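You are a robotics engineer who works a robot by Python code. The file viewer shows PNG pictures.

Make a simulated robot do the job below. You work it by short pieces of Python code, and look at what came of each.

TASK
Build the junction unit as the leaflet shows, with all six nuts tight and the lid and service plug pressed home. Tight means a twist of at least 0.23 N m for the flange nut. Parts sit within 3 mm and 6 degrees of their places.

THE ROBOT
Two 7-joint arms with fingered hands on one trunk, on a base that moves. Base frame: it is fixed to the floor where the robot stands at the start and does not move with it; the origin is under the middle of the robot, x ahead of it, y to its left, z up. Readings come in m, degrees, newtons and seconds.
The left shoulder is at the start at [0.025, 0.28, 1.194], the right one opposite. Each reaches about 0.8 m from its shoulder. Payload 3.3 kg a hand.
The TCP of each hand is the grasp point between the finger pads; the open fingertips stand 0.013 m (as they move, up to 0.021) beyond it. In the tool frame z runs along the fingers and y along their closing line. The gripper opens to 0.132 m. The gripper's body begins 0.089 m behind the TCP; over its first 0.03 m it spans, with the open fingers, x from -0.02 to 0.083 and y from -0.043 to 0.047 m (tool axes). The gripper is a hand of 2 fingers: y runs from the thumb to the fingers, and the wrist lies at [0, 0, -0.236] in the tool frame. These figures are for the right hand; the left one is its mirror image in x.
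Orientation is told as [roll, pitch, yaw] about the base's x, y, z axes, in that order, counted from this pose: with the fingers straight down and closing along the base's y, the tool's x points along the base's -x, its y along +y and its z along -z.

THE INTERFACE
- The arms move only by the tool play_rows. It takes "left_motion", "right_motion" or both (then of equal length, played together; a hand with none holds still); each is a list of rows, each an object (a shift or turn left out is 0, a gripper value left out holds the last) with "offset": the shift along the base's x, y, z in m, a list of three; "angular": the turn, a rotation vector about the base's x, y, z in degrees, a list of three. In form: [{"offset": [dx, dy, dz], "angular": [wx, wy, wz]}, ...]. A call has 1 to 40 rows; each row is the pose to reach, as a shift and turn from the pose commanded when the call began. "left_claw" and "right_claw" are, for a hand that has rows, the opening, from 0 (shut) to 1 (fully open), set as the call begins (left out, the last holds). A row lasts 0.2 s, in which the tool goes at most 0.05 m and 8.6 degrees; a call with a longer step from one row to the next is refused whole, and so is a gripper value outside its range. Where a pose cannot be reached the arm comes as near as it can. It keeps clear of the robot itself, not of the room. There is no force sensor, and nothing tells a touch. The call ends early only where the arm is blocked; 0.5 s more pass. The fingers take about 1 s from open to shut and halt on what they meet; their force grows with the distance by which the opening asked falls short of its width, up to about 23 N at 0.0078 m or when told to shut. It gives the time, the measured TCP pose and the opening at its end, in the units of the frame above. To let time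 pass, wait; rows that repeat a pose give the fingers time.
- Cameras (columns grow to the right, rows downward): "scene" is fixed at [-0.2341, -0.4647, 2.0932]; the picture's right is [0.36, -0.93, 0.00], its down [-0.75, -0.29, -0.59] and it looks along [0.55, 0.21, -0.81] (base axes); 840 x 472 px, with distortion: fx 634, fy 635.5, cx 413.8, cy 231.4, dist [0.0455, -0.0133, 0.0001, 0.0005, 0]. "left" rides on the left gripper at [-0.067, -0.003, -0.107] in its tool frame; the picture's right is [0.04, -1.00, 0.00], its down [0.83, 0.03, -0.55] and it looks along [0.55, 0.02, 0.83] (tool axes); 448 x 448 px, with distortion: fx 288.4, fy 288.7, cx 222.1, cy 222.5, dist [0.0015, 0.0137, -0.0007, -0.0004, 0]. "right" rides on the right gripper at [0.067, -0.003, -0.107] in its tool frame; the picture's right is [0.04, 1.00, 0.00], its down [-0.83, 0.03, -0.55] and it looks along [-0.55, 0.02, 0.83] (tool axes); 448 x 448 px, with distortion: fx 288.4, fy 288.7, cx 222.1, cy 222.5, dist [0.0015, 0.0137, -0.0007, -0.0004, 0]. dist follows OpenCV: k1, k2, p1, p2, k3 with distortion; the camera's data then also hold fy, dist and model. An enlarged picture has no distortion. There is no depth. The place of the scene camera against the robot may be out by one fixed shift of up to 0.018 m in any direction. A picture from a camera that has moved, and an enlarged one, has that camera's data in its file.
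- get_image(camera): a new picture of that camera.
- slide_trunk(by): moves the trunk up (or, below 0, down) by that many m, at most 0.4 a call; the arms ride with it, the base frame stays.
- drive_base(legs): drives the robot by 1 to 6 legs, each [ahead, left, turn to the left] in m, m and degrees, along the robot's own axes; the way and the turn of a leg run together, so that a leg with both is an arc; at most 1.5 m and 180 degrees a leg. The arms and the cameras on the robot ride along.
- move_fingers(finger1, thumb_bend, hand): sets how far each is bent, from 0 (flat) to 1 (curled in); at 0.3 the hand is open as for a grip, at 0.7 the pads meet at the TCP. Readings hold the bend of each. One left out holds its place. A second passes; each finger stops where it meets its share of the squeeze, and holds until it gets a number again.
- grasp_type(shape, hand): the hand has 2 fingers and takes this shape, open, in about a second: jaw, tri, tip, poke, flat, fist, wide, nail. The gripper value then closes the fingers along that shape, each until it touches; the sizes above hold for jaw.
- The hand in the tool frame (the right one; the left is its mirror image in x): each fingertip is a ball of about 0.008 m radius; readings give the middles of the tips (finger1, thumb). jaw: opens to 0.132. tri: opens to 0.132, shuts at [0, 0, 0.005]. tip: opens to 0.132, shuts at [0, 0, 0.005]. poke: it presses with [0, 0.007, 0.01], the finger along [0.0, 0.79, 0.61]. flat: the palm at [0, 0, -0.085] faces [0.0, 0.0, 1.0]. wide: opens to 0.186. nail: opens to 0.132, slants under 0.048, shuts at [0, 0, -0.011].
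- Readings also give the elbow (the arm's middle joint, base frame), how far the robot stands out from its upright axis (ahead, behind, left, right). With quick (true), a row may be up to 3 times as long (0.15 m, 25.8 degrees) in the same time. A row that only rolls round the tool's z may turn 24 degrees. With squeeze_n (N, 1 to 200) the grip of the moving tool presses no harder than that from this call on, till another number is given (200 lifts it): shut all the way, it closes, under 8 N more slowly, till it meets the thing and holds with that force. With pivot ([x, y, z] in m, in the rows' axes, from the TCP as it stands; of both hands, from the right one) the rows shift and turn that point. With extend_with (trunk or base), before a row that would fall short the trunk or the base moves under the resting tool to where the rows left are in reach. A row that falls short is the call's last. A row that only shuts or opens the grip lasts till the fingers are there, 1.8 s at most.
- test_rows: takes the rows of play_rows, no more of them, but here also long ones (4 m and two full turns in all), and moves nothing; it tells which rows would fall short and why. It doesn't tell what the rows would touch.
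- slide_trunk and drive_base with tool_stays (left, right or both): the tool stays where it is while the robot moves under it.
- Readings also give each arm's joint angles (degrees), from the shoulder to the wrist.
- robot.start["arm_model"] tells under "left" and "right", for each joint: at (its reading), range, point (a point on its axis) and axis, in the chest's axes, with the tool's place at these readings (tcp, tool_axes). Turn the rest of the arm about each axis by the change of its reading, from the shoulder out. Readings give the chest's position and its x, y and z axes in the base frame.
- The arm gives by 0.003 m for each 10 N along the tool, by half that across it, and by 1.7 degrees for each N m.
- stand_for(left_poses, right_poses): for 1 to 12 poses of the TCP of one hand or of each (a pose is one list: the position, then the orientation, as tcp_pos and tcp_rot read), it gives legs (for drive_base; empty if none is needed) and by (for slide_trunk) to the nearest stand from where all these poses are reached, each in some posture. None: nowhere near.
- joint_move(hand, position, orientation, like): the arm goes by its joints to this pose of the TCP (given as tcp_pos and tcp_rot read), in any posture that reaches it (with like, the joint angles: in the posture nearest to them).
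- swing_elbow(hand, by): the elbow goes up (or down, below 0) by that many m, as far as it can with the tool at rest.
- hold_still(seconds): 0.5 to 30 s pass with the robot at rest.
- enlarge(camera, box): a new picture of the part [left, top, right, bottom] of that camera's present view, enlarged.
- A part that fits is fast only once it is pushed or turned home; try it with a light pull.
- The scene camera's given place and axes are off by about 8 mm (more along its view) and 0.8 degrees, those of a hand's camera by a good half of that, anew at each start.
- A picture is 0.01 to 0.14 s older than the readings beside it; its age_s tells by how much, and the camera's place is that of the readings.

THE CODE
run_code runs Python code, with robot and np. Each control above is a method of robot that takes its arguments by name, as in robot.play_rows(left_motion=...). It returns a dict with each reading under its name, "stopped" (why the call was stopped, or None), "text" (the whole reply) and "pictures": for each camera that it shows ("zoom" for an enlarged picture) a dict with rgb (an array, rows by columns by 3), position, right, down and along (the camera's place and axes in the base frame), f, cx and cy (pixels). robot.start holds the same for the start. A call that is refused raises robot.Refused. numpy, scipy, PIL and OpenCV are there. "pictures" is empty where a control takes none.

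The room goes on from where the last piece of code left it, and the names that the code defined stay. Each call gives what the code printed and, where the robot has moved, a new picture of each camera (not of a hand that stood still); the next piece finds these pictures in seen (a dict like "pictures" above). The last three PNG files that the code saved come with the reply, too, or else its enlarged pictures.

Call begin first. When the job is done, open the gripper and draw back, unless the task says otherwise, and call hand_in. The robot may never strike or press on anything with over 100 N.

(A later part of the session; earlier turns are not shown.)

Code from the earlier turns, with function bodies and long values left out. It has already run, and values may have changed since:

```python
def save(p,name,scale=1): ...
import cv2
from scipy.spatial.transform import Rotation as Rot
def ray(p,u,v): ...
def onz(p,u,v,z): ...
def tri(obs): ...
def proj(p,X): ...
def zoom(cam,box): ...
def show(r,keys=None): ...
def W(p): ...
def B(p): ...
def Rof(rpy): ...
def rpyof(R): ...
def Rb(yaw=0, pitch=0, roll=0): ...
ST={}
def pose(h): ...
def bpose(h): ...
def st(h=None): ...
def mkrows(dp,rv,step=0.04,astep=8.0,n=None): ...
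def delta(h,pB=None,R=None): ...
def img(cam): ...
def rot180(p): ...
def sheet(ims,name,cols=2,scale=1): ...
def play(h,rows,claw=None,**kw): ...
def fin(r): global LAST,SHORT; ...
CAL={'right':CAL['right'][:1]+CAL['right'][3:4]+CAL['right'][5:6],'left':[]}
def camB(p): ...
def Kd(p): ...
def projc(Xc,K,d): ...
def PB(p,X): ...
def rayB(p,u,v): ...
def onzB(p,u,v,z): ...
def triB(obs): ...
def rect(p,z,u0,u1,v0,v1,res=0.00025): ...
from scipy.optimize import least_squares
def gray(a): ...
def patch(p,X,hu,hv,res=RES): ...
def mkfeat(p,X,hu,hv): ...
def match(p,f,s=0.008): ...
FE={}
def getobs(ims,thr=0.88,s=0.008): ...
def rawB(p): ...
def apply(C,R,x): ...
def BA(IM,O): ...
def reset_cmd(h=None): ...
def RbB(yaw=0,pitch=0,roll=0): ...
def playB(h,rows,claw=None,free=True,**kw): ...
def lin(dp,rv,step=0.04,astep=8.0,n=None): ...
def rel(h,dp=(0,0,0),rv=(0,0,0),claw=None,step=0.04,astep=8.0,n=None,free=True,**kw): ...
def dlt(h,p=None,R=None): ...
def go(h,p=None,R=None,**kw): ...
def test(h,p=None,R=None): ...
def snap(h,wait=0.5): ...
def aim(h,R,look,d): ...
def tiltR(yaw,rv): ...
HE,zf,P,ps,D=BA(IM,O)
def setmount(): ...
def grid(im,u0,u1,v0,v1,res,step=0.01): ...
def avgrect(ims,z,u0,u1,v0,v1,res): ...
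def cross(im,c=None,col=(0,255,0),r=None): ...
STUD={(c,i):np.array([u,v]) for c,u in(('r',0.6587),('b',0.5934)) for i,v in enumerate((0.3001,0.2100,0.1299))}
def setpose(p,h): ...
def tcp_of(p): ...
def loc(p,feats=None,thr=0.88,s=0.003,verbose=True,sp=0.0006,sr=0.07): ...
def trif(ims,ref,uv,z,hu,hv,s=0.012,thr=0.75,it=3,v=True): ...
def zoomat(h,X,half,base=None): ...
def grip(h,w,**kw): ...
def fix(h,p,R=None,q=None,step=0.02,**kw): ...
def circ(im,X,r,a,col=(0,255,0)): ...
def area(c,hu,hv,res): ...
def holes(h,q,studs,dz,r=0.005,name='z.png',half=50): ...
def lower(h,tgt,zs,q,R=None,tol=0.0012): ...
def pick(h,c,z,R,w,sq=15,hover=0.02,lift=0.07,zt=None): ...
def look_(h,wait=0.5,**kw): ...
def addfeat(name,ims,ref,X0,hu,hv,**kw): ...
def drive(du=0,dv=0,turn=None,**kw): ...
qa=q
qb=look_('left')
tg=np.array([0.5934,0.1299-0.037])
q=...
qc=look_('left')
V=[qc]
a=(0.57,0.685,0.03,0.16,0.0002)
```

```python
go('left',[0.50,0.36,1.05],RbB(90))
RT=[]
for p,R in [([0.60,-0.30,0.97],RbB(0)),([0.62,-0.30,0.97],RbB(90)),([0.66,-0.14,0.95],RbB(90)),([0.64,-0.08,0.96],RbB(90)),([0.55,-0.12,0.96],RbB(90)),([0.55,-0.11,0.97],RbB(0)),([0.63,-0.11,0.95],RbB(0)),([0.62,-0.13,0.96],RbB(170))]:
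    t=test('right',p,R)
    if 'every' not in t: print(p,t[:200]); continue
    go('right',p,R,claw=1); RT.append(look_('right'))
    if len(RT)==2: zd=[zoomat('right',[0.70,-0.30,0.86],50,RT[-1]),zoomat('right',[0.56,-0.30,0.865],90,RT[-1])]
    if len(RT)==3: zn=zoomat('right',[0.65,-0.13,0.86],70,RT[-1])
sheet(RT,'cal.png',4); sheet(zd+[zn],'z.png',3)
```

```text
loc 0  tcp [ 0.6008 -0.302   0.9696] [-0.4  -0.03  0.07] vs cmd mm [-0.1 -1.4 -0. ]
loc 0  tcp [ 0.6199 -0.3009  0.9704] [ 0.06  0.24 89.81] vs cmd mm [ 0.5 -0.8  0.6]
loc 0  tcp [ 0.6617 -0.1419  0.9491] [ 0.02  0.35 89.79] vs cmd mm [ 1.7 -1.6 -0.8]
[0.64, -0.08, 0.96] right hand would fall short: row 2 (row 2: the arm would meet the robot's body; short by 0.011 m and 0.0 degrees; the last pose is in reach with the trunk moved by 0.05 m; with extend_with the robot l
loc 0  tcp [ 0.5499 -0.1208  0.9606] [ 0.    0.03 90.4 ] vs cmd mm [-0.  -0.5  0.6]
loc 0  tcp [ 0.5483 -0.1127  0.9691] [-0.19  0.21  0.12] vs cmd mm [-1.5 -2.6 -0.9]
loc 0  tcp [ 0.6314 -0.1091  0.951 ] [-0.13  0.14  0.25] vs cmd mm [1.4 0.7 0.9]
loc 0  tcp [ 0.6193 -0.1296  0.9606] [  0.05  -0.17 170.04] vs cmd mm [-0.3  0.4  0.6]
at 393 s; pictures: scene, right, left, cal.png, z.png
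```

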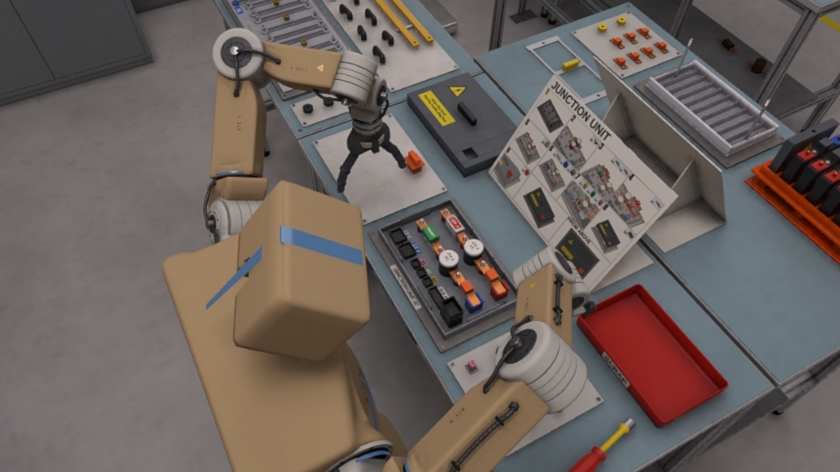

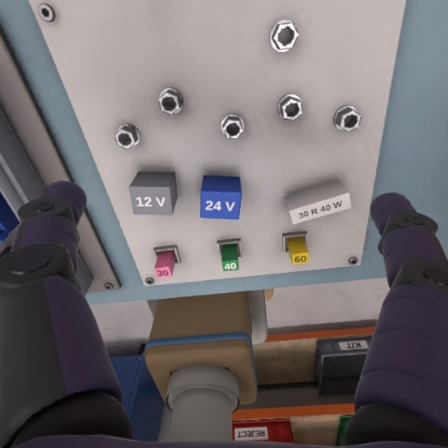

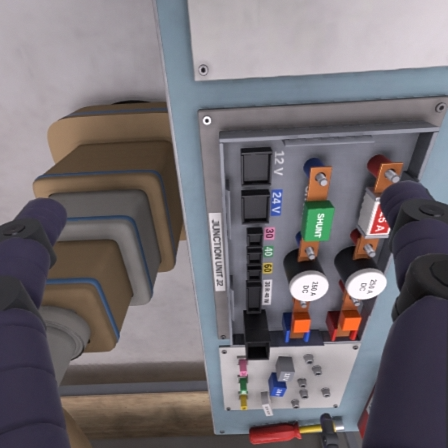

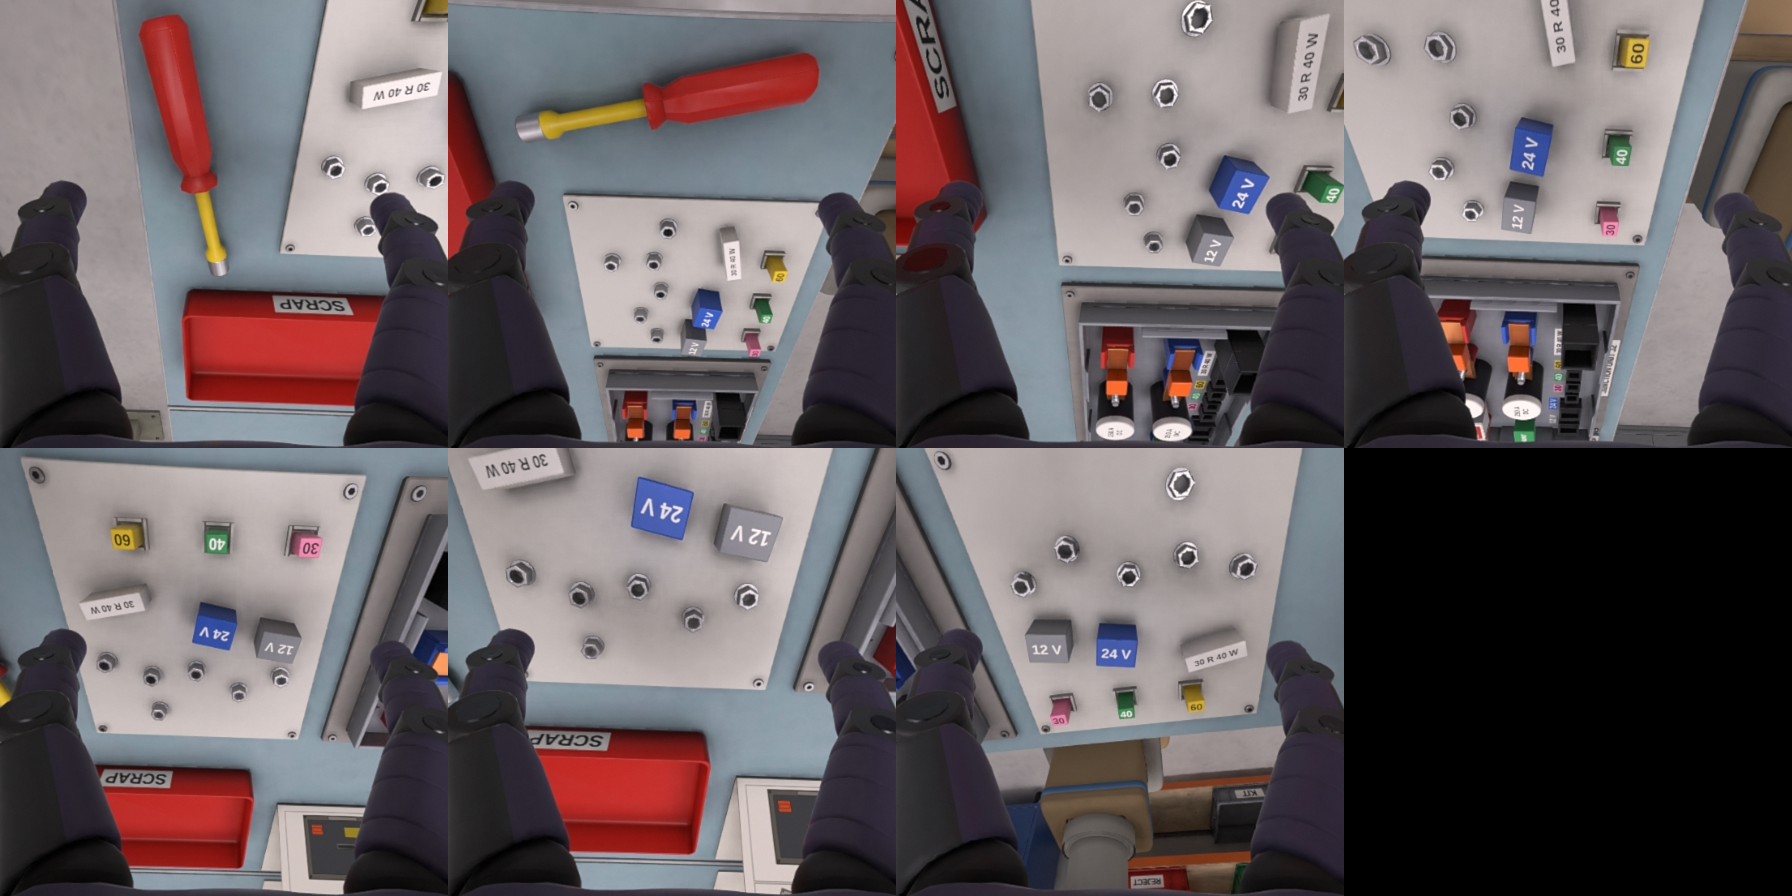

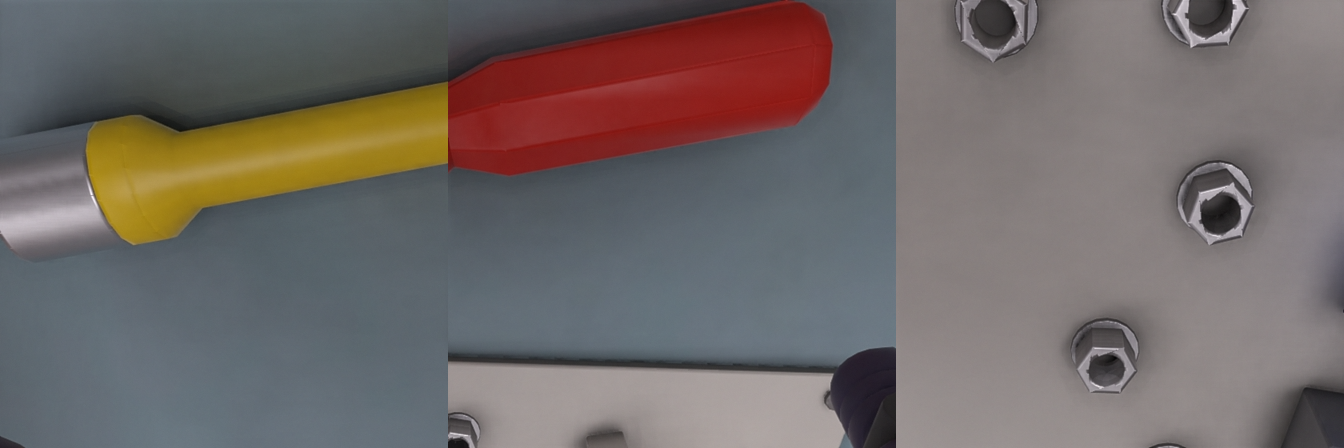

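```python
go('right',[0.56,-0.16,1.0],RbB(90))
drive(0,0.38)
CAL['right']=[]
look=[0.575,0.21,0.87]
views=[(RbB(90),0.27),(RbB(45),0.27),(RbB(0),0.27),(RbB(-40),0.27),(tiltR(0,[0,20,0]),0.28),(tiltR(0,[25,0,0]),0.31),(tiltR(90,[20,0,0]),0.33),(tiltR(90,[0,-25,0]),0.31),(RbB(135),0.27),(RbB(180),0.27),(tiltR(180,[0,-25,0]),0.26),(tiltR(180,[0,-40,0]),0.27),(tiltR(180,[25,-20,0]),0.30),(tiltR(150,[0,-40,0]),0.28),(tiltR(180,[30,0,0]),0.32),(tiltR(90,[-12,0,0]),0.26)]
for R,d in views:
    p=aim('right',R,look,d)
    low=min((p+R@np.array([0,s*0.083,0.013]))[2] for s in(1,-1))
    t=test('right',p,R)
    if low<0.945 or 'every row' not in t: print('skip',p,round(low,3),t[:90]); continue
    go('right',p,R); CAL['right'].append(look_('right',s=0.006))
sheet(CAL['right'],'cal.png',4)
```

```text
base [0.167  0.3441] -0.1
loc 11 maxerr 0.11 tcp [0.5777 0.1286 0.9868] [-0.   -0.11 90.05] vs cmd mm [ 0.7  0.3 -0.3]
loc 11 maxerr 0.08 tcp [0.5205 0.1517 0.988 ] [ 0.11  0.22 45.08] vs cmd mm [1.  0.5 0.8]
loc 5 maxerr 0.09 tcp [0.4947 0.2083 0.989 ] [-0.16 -0.16  0.25] vs cmd mm [1.3 0.6 1.8]
loc 9 maxerr 0.19 tcp [0.5122 0.2605 0.987 ] [ -0.06   0.07 -39.86] vs cmd mm [ 1.2 -0.3  0.1]
loc 11 maxerr 0.08 tcp [0.5378 0.206  1.0177] [ 0.17 19.96  0.23] vs cmd mm [ 1.6 -1.3  0. ]
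loc 1 maxerr 0.03 tcp [0.4716 0.1417 1.0064] [24.91 -0.05  0.12] vs cmd mm [ 0.1 -1.7  1.6]
loc 4 maxerr 0.09 tcp [0.5798 0.0458 0.9873] [ -0.02 -20.06  90.1 ] vs cmd mm [ 1.2  0.4 -0.3]
loc 7 maxerr 0.15 tcp [0.5139 0.1077 1.0082] [-24.88  -0.18  89.98] vs cmd mm [-0.3  1.   0.6]
loc 6 maxerr 0.08 tcp [0.6353 0.1547 0.9859] [ -0.1    0.07 135.  ] vs cmd mm [ 0.9  0.7 -1.1]
loc 8 maxerr 0.17 tcp [0.6564 0.2119 0.9881] [   0.21   -0.15 -179.78] vs cmd mm [-0.2 -0.5  0.8]
loc 11 maxerr 0.19 tcp [0.5971 0.2119 1.0007] [   0.03   25.04 -179.93] vs cmd mm [-0.7 -0.4 -0.1]
loc 11 maxerr 0.13 tcp [0.5626 0.2124 1.0121] [ -0.16  39.69 179.93] vs cmd mm [ 0.4  0.  -0.1]
loc 10 maxerr 0.15 tcp [0.6209 0.1472 1.0251] [-25.97  19.42 175.45] vs cmd mm [0.9 0.4 0.9]
loc 11 maxerr 0.11 tcp [0.553  0.1701 1.0167] [-22.7   33.69 143.11] vs cmd mm [-0.1  1.3  1.2]
loc 5 maxerr 0.07 tcp [0.6844 0.1337 1.0095] [-29.97  -0.07 179.85] vs cmd mm [0.3 0.2 0.4]
loc 11 maxerr 0.10 tcp [0.5781 0.1596 0.992 ] [ 0.18 12.08 90.04] vs cmd mm [ 0.9  1.3 -0.2]
at 439 s; pictures: scene, right, left, cal.png
```

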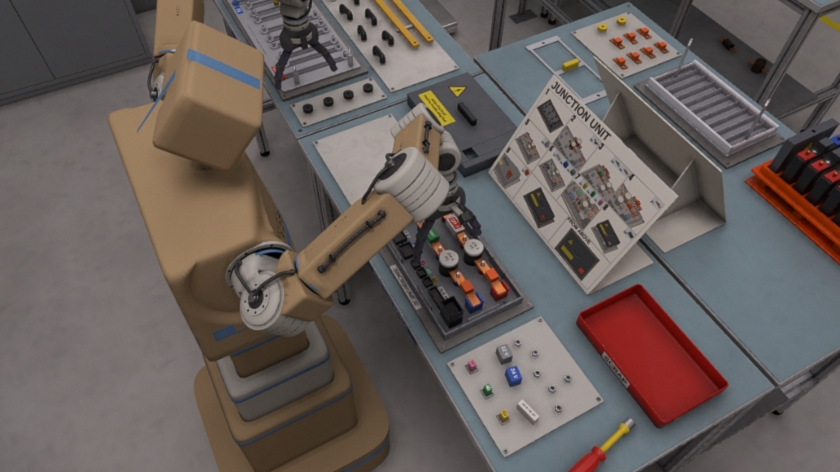

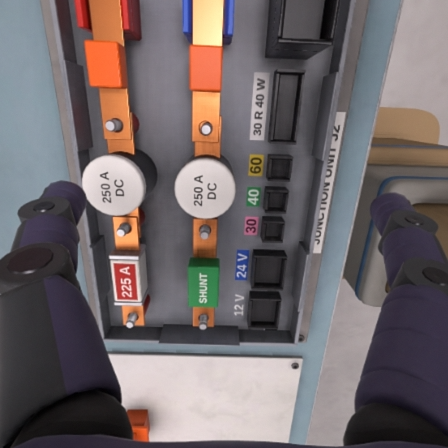

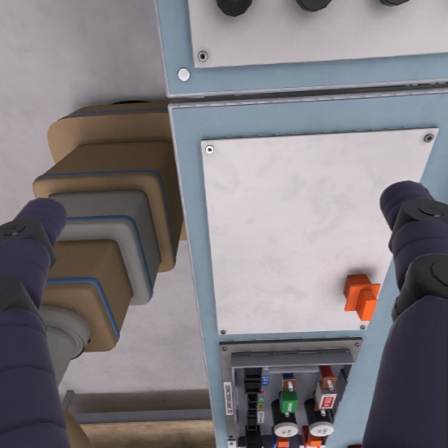

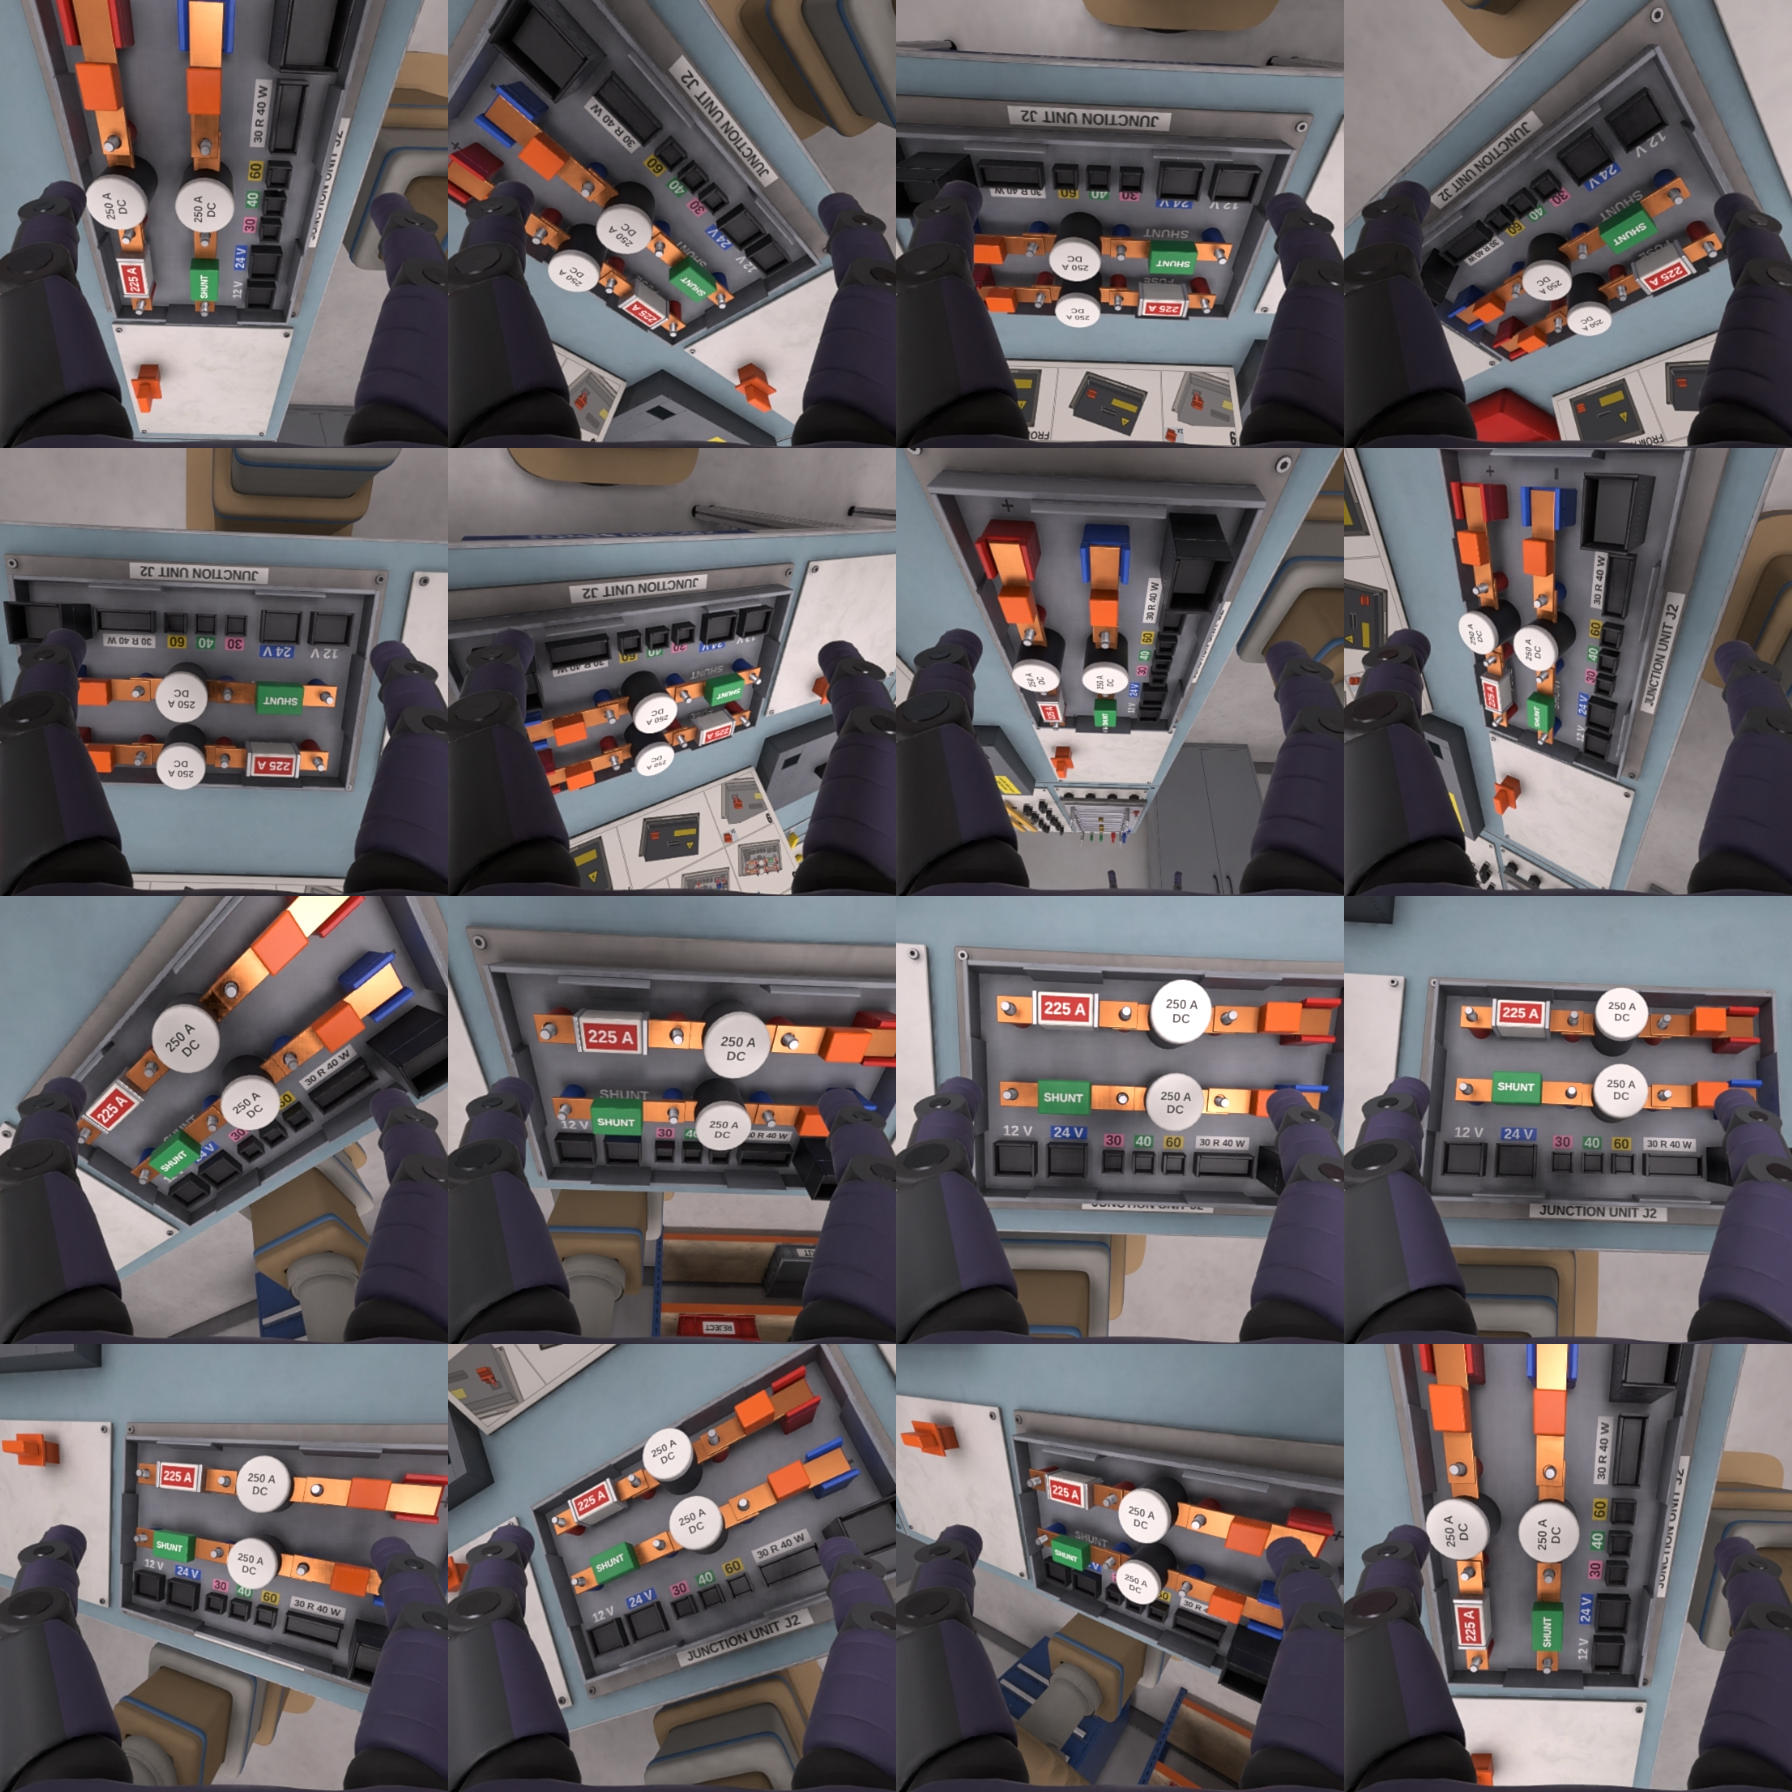

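```python
def calib(h,ims,common=0.0003):
    O=getobs(ims,s=0.002,thr=0.9); raw=[rawB(p) for p in ims]; KD=[Kd(p) for p in ims]; n=len(ims)
    def poses(x):
        D=x[9:].reshape(-1,6); out=[]
        for k in range(n):
            C,R=apply(*raw[k],x[:6]); out.append((C+D[k,:3]+x[6:9],Rot.from_rotvec(D[k,3:]).as_matrix()@R))
        return out
    ob=[[(FE[o[1]]['X'],o[2]) for o in O if o[0]==k] for k in range(n)]
    def f(x):
        ps=poses(x); r=[]
        for k in range(n):
            if ob[k]: r.append(((projc((np.array([a for a,_ in ob[k]])-ps[k][0])@ps[k][1],*KD[k])-np.array([b for _,b in ob[k]]))/0.08).ravel())
        r+= [(x[9:].reshape(-1,6)/np.array([.0006]*3+[np.radians(.07)]*3)).ravel(),x[:6]/np.array([.005]*3+[np.radians(.5)]*3),x[6:9]/common]
        return np.concatenate(r)
    s=least_squares(f,np.r_[HE[h],np.zeros(3+6*n)],loss='soft_l1',x_scale=0.001)
    sd=np.sqrt(np.diag(np.linalg.inv(s.jac.T@s.jac)))
    print('he',s.x[:3]*1000,np.degrees(s.x[3:6]),'common',s.x[6:9]*1000,'sd',sd[:9]*1000,'dev',s.x[9:].reshape(-1,6).std(0)*[1e3,1e3,1e3,57,57,57])
    return s.x[:6],poses(s.x)
_=calib('right',CAL['right'],0.003)
HE['right'],ps=calib('right',CAL['right'],0.0004)
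for p,(C,R) in zip(CAL['right'],ps): p['C'],p['Rc']=C,R
setmount()
for p in RT: loc(p,verbose=False)
a=(0.49,0.715,-0.24,0.0,0.0003)
sheet([grid(avgrect(RT[1:],z,*a),*a) for z in (0.858,0.868)],'cal2.png',2)
```

```text
he [-2.2395  2.3242 -0.7423] [ 0.3986 -0.4356  0.1141] common [ 0.4071 -0.164   0.7991] sd [0.2102 0.2984 0.5621 0.5189 0.4826 0.4032 0.2161 0.22   0.5915] dev [0.3537 0.4287 0.5502 0.0358 0.0446 0.0343]
he [-2.267   2.4705 -1.1756] [ 0.3969 -0.4366  0.1134] common [ 0.3792 -0.0692  0.311 ] sd [0.2102 0.2583 0.416  0.516  0.4817 0.4038 0.2034 0.1896 0.4088] dev [0.3736 0.4255 0.553  0.0363 0.0435 0.0341]
left [-0.0609 -0.0037 -0.0984] [0.0007 0.0007 0.0008]
right [ 0.0648 -0.0051 -0.1099] [0.0008 0.0008 0.0009]
at 439 s; pictures: cal2.png
```

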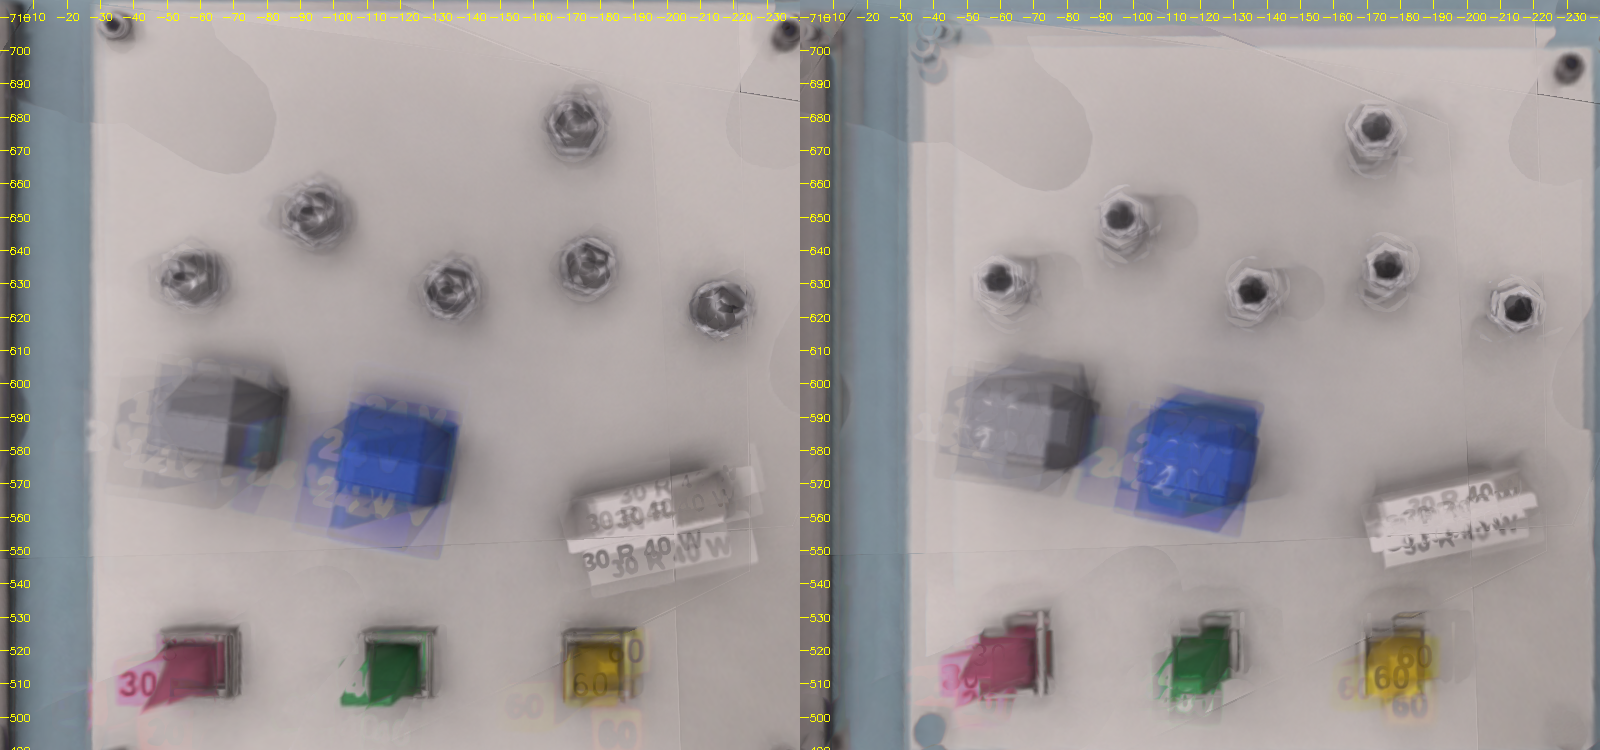

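```python
NUT=[np.array(x) for x in [(0.6315,-0.0595),(0.6503,-0.096),(0.6275,-0.1355),(0.6348,-0.1762),(0.6222,-0.2152),(0.677,-0.1727)]]
NV=[]
def nutviews(q,ids,z=0.868):
    return [zoomat('right',[*NUT[i],0.865],38,q) for i in ids]
go('right',[0.64,-0.02,0.93+0.04],RbB(90))
for p,R in [([0.64,-0.05,0.92],RbB(90)),([0.66,-0.08,0.92],RbB(0)),([0.62,-0.08,0.92],RbB(180))]:
    go('right',p,R); q=look_('right'); NV.append((q,nutviews(q,[0,1,2])))
t=[]
for q,zs_ in NV:
    for i,z in enumerate(zs_):
        a=area(NUT[i],0.014,0.014,0.00008); t.append(grid(circ(rect(z,0.868,*a),NUT[i],0.004,a),*a,step=0.005))
sheet(t,'z.png',3)
```

```text
loc 1 maxerr 0.02 tcp [ 0.6411 -0.05    0.9214] [-0.04  0.01 90.13] vs cmd mm [ 1.1 -0.   1.4]
loc 0  tcp [ 0.6612 -0.0806  0.9198] [-0.02  0.11  0.03] vs cmd mm [ 1.1 -0.5 -0.2]
loc 0  tcp [ 0.6203 -0.0807  0.9186] [  -0.34   -0.26 -180.  ] vs cmd mm [ 0.3 -0.7 -1.4]
at 452 s; pictures: scene, right, z.png
```

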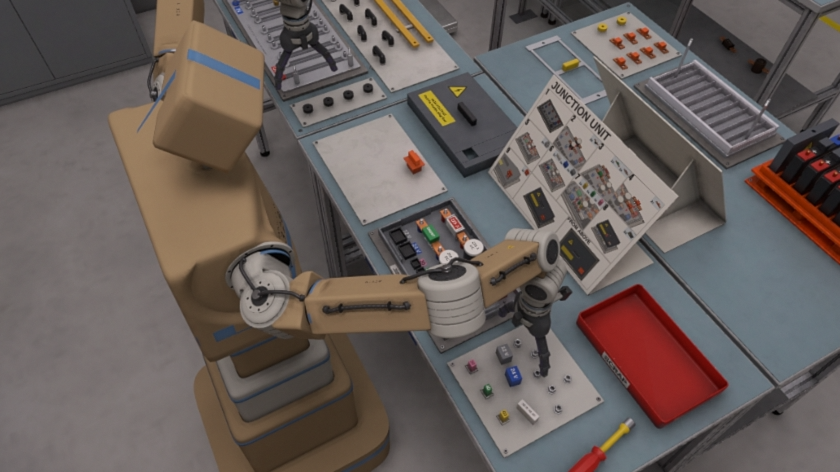

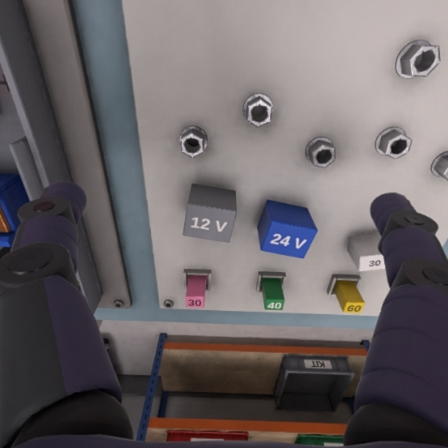

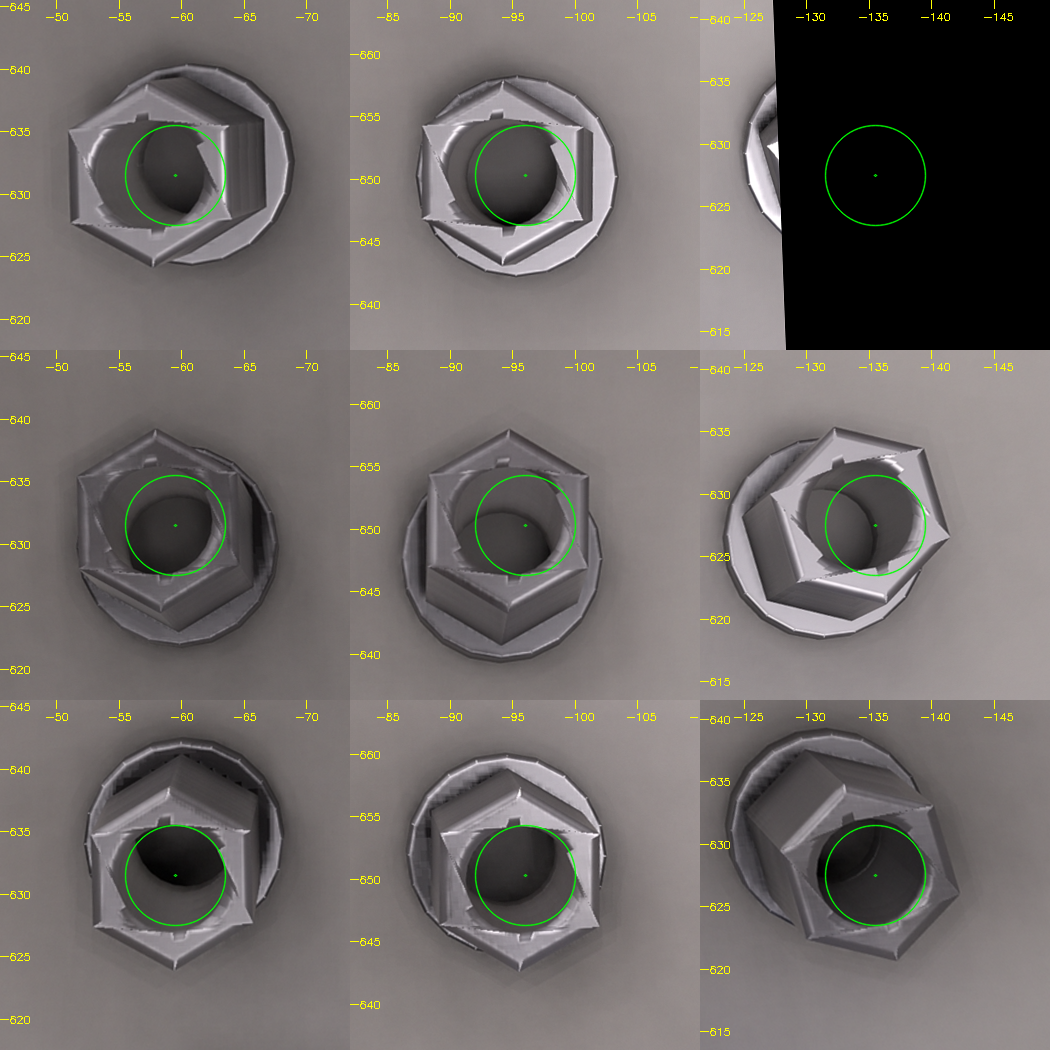

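```python
from scipy.ndimage import map_coordinates
from scipy.optimize import minimize
def hexpts(c,th,af=0.0128):
    R_=af/np.sqrt(3); return np.array([[c[0]+R_*np.cos(np.radians(th+30+60*k)),c[1]+R_*np.sin(np.radians(th+30+60*k))] for k in range(6)])
def hexfit(z,c0,zt,rng=0.003,th0=None,af=0.0128,bore=True):
    """th = direction of a flat's normal from +u, mod 60"""
    res=0.00008; a=area(c0,0.014,0.014,res); im=rect(z,zt,*a); g=cv2.GaussianBlur(np.sqrt(gray(im)),(0,0),1.5)
    gu=-cv2.Sobel(g,cv2.CV_32F,0,1); gv=-cv2.Sobel(g,cv2.CV_32F,1,0)
    s=np.linspace(-0.85,0.85,12)*af/2/np.sqrt(3); ks=np.arange(6)*60.
    ca=np.radians(np.arange(0,360,15.))
    def score(cu,cv_,th):
        cu=np.atleast_1d(cu)[:,None];cv_=np.atleast_1d(cv_)[:,None]
        an=np.radians(th+ks); nu=np.repeat(np.cos(an),len(s));nv=np.repeat(np.sin(an),len(s)); ss=np.tile(s,6)
        pu=nu*af/2-nv*ss; pv=nv*af/2+nu*ss
        if bore: pu=np.r_[pu,0.0044*np.cos(ca)];pv=np.r_[pv,0.0044*np.sin(ca)];nu=np.r_[nu,np.cos(ca)];nv=np.r_[nv,np.sin(ca)]
        co=[(a[1]-(cu+pu))/res,(a[3]-(cv_+pv))/res]
        e=np.abs(map_coordinates(gu,co,order=1)*nu+map_coordinates(gv,co,order=1)*nv)
        return np.sqrt(e).mean(1)
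    d=np.arange(-rng,rng+1e-9,0.00016); U,V_=[x.ravel() for x in np.meshgrid(c0[0]+d,c0[1]+d)]
    best=(-1,)
    for th in (np.arange(0,60,3.) if th0 is None else th0+np.arange(-9,10,3.)):
        sc=score(U,V_,th); k=sc.argmax()
        if sc[k]>best[0]: best=(sc[k],U[k],V_[k],th)
    r=minimize(lambda x:-score(x[0]/1e3,x[1]/1e3,x[2]*10)[0],[best[1]*1e3,best[2]*1e3,best[3]/10],method='Nelder-Mead',options=dict(initial_simplex=np.array([best[1]*1e3,best[2]*1e3,best[3]/10])+np.r_[np.zeros((1,3)),np.eye(3)*0.1],xatol=0.005,fatol=1e-4))
    c=r.x[:2]/1e3; th=r.x[2]*10
    im=np.ascontiguousarray(im)
    for p_ in hexpts(c,th,af): circ(im,p_,0.0002,a)
    circ(im,c,0.0002,a)
    return c,th%60,grid(im,*a,step=0.005),-r.fun
t=[]
for q,zs_ in NV:
    for i,z in enumerate(zs_):
        c,th,im,sc=hexfit(z,NUT[i],0.868); t.append(im); print(i,c,round(th,1),round(sc,2))
NUT[0]=np.array([0.6316,-0.0583])
go('right',[*NUT[0],0.92],RbB(1.5),claw=0.026/0.132)
fix('right',[*NUT[0],0.888],RbB(1.5),step=0.012); q=look_('right')
z=zoomat('right',[*NUT[0],0.865],38,q); c,th,im,sc=hexfit(z,NUT[0],0.868); print(c,th,sc,c-tcp_of(q)[0][:2]); t.append(im)
sheet(t,'z.png',5)
```

```text
0 [ 0.6315 -0.0573] 33.2 1.78
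1 [ 0.6507 -0.0938] 29.9 1.97
2 [ 0.6244 -0.1343] 32.3 0.6
0 [ 0.632  -0.0579] 30.8 1.28
1 [ 0.6508 -0.0944] 29.5 1.65
2 [ 0.6284 -0.1344] 47.4 1.86
0 [ 0.6312 -0.0592] 30.2 1.63
1 [ 0.6498 -0.0955] 29.6 1.6
2 [ 0.6277 -0.1351] 46.1 1.7
loc 0  tcp [ 0.6306 -0.0577  0.8869] [0.13 0.01 1.59] vs cmd mm [-0.5  0.5 -0.2]
[ 0.63   -0.0577] 31.505741831935424 1.4847646295605557 [-0.0006  0.    ]
at 459 s; pictures: scene, right, z.png
```

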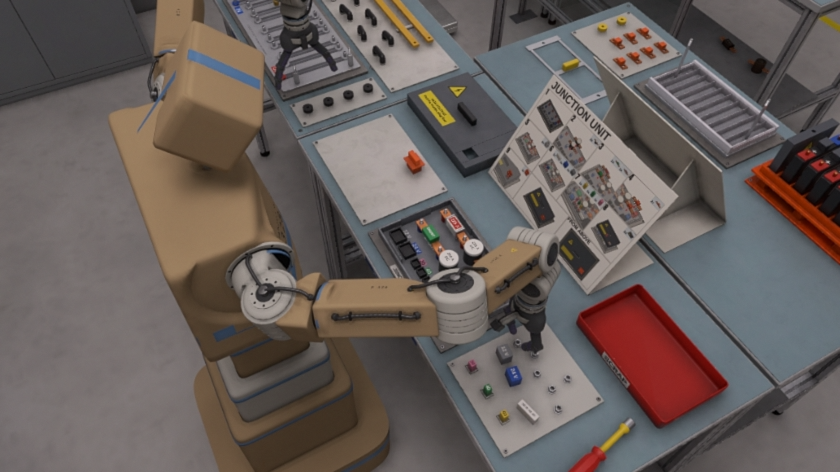

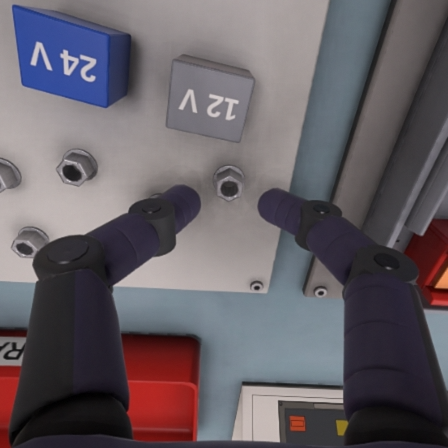

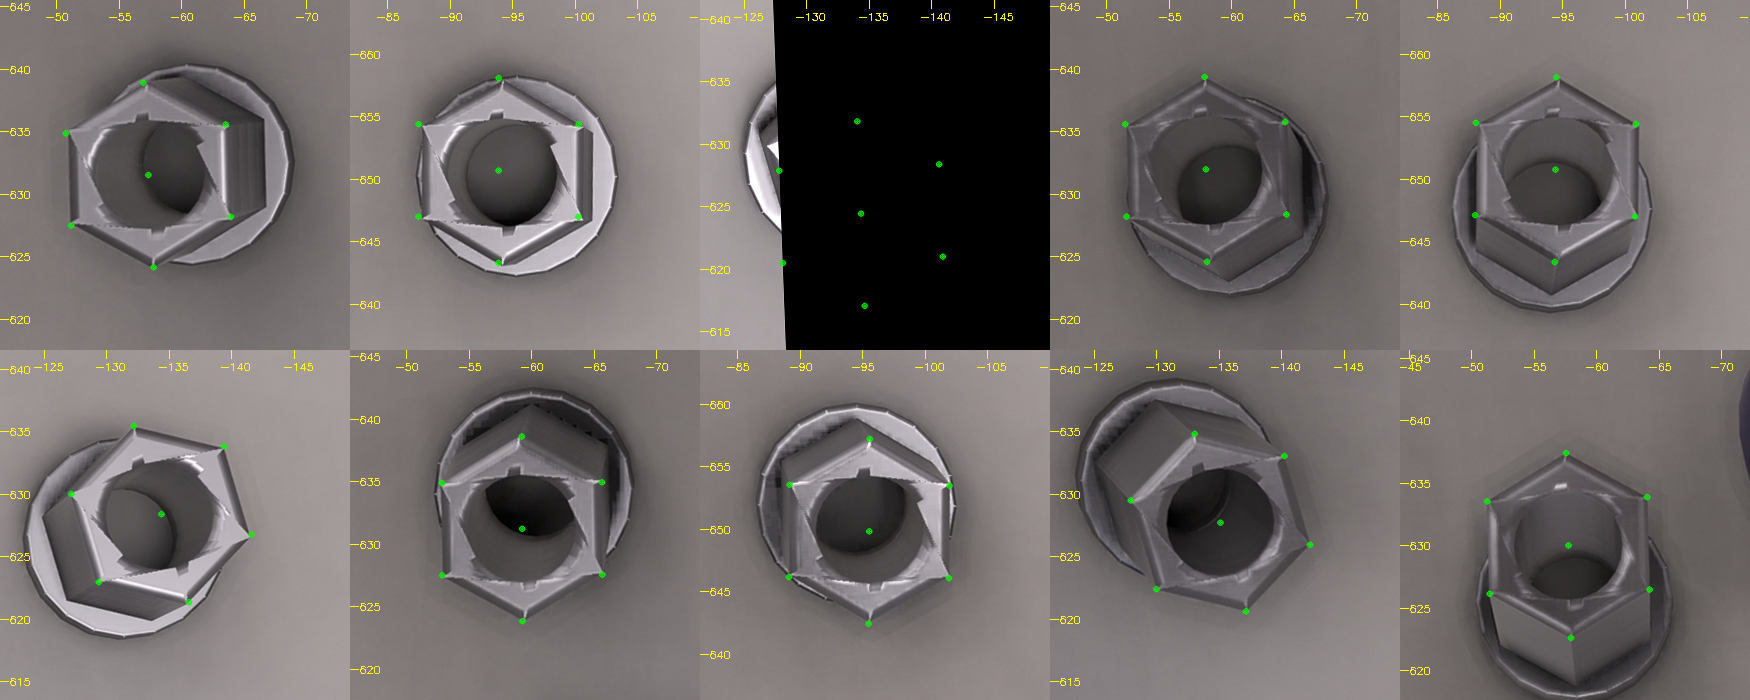

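```python
TR=RT[1:]+[n[0] for n in NV]+[q]
def addfeat_uv(name,ims,ref,uv,z,hu,hv,s=0.012):
    Y=trif(ims,ref,uv,z,hu,hv,s=s,thr=0.8); FE[name]=mkfeat(ref,onzB(ref,*uv,Y[2]),hu,hv); return Y
r4=RT[4]; r5=RT[5]; r3=RT[3]
for n,rf,uv,z,hu,hv in (('t24',r5,(213,61),0.885,0.006,0.012),('t12',r5,(302,86),0.885,0.006,0.012),('tres',r4,(114,157),0.878,0.006,0.020),('t60',r4,(123,92),0.882,0.005,0.0055),('t40',r4,(217,95),0.882,0.005,0.0055),('t30',r4,(310,98),0.882,0.005,0.0055),
    ('s_nl',r4,(351,43),0.858,0.006,0.006),('s_nr',r4,(37,27),0.858,0.006,0.006),('s_fl',r5,(310,236),0.858,0.006,0.006),('p_nr',r4,(419,46),0.863,0.006,0.006)):
    print(n,end=' '); addfeat_uv(n,TR,rf,uv,z,hu,hv)
sheet([FE[k]['T'] for k in('t24','t12','tres','t60','t40','t30','s_nl','s_nr','s_fl','p_nr')],'z.png',5,2)
def refine(names,ims,iters=2):
    """small bundle adjustment of some landmarks, the others fixed"""
    for it in range(iters):
        O=getobs(ims,s=0.003,thr=0.88); n=len(ims)
        base=[apply(*rawB(p),HE[p['h']]) for p in ims]; KD=[Kd(p) for p in ims]
        ob=[[(o[1],o[2]) for o in O if o[0]==k] for k in range(n)]
        X0=np.array([FE[k]['X'] for k in names])
        def un(x): return dict(zip(names,X0+x[:3*len(names)].reshape(-1,3))),x[3*len(names):].reshape(-1,6)
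        def f(x):
            XX,D=un(x); r=[]
            for k in range(n):
                if ob[k]:
                    X=np.array([XX.get(a,FE[a]['X']) for a,_ in ob[k]])
                    r.append(((projc((X-base[k][0]-D[k,:3])@(Rot.from_rotvec(D[k,3:]).as_matrix()@base[k][1]),*KD[k])-np.array([b for _,b in ob[k]]))/0.1).ravel())
            r+=[(D/np.array([.0006]*3+[np.radians(.07)]*3)).ravel(),x[:3*len(names)]/0.005]
            return np.concatenate(r)
        s=least_squares(f,np.zeros(3*len(names)+6*n),loss='soft_l1',x_scale=0.001); XX,D=un(s.x)
        for k,p in enumerate(ims): p['C'],p['Rc']=base[k][0]+D[k,:3],Rot.from_rotvec(D[k,3:]).as_matrix()@base[k][1]
        for k in names: FE[k]['X']=XX[k]
    for k in names: print(k,FE[k]['X'],sum(o[1]==k for o in O))
refine(['t24','t12','tres','t60','t40','t30','s_nl','s_nr','s_fl','p_nr'],TR+CAL['right'][4:7])
print(tcp_of(q)[0])
```

```text
t24 [ 0.5778 -0.1196  0.8835] [1.43, 0.12, 0.21, 1.15, 0.22, 0.29, 0.56]
t12 [ 0.5881 -0.0695  0.8835] [1.3, 0.14, 0.15, 1.36, 0.17, 1.04, 0.66, 0.63]
tres [ 0.5605 -0.1925  0.8795] [0.61, 0.18, 0.56, 0.16]
t60 [ 0.5163 -0.1789  0.8817] [0.33, 0.18, 0.06, 0.26]
t40 [ 0.5159 -0.1193  0.8816] [0.71, 0.16, 0.46, 0.21, 0.18]
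t30 [ 0.5153 -0.0601  0.8815] [0.63, 0.55, 0.08]
s_nl no match
s_nr [ 0.4849 -0.2356  0.8571] [0.14, 0.14]
s_fl [ 0.7089 -0.0329  0.8572] [0.68, 0.6, 0.72, 0.64, 0.56]
p_nr no match
t24 [ 0.5778 -0.1191  0.8836] 8
t12 [ 0.588  -0.069   0.8835] 9
tres [ 0.5606 -0.1919  0.8796] 4
t60 [ 0.5164 -0.1782  0.8817] 5
t40 [ 0.5158 -0.1185  0.8816] 5
t30 [ 0.5152 -0.059   0.8815] 4
s_nl [ 0.4852 -0.0329  0.8586] 1
s_nr [ 0.485  -0.2348  0.8568] 1
s_fl [ 0.7091 -0.0327  0.8569] 5
p_nr [0.4856 0.0083 0.8639] 1
[ 0.631  -0.0576  0.8871]
at 459 s; pictures: z.png
```

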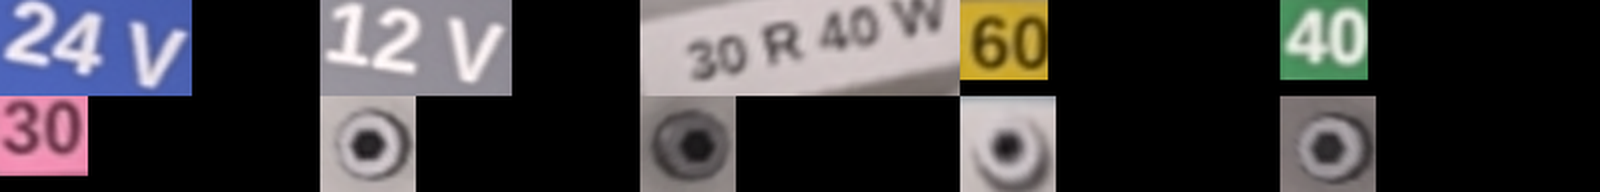

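```python
for k in('s_nl','s_nr','p_nr'): del FE[k]
def nutmeas(h,q,c0,zt,th0=None,rng=0.003):
    z=zoomat(h,[*c0,zt-0.003],38,q); c,th,im,sc=hexfit(z,c0,zt,th0=th0,rng=rng); return c,th,im,z
q=look_('right'); c,th,im,z=nutmeas('right',q,NUT[0],0.8675); print(c,th)
fix('right',[*c,0.873],None,q,step=0.005); q=look_('right')
c,th,im,z=nutmeas('right',q,c,0.8675); print(c,th)
fix('right',[*c,0.8702],None,q,step=0.005); q=look_('right')
c,th,im1,z1=nutmeas('right',q,c,0.8675); print(c,th,c-tcp_of(q)[0][:2])
grip('right',0,squeeze_n=10); q0=look_('right'); print(ST['right_opening'],ST['right_fingertips'])
c,th,im2,z2=nutmeas('right',q0,c,0.8675); print(c,th,c-tcp_of(q0)[0][:2])
rel('right',[0,0,0.024],step=0.008); q1=look_('right'); t,_=tcp_of(q1); dz=tcp_of(q0)[0][2]-0.8675
c,th,im3,z3=nutmeas('right',q1,t[:2],t[2]-dz); print(c,th,c-t[:2],dz,ST['right_opening'])
sheet([z1,z2,z3,im1,im2,im3],'z.png',3)
```

```text
loc 3 maxerr 0.03 tcp [ 0.631  -0.0576  0.8871] [ 0.15 -0.01  1.58] vs cmd mm [-0.1  0.6  0.1]
[ 0.631  -0.0576] 31.260785823466012
loc 2 maxerr 0.02 tcp [ 0.6312 -0.0582  0.8729] [ 0.15 -0.05  1.58] vs cmd mm [ 0.2 -0.  -0. ]
[ 0.6307 -0.0577] 31.53592302788246
loc 2 maxerr 0.03 tcp [ 0.6308 -0.0573  0.8707] [ 0.22 -0.    1.58] vs cmd mm [0.2 0.4 0.5]
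[ 0.6307 -0.0577] 31.339664424336494 [-0.0001 -0.0004]
loc 2 maxerr 0.03 tcp [ 0.6308 -0.0574  0.8706] [0.22 0.   1.57] vs cmd mm [0.2 0.3 0.4]
0.0089 [[0.0005, 0.0127, 0.0049], [-0.0002, -0.012, 0.004]]
[ 0.6308 -0.058 ] 32.97738090298384 [-0.     -0.0007]
loc 3 maxerr 0.07 tcp [ 0.6297 -0.0578  0.8945] [ 0.13 -0.05  1.57] vs cmd mm [-0.9 -0.   0.2]
[ 0.6299 -0.0581] 32.80022664821957 [ 0.0001 -0.0003] 0.003063722242154787 0.0089
at 465 s; pictures: scene, right, z.png
```

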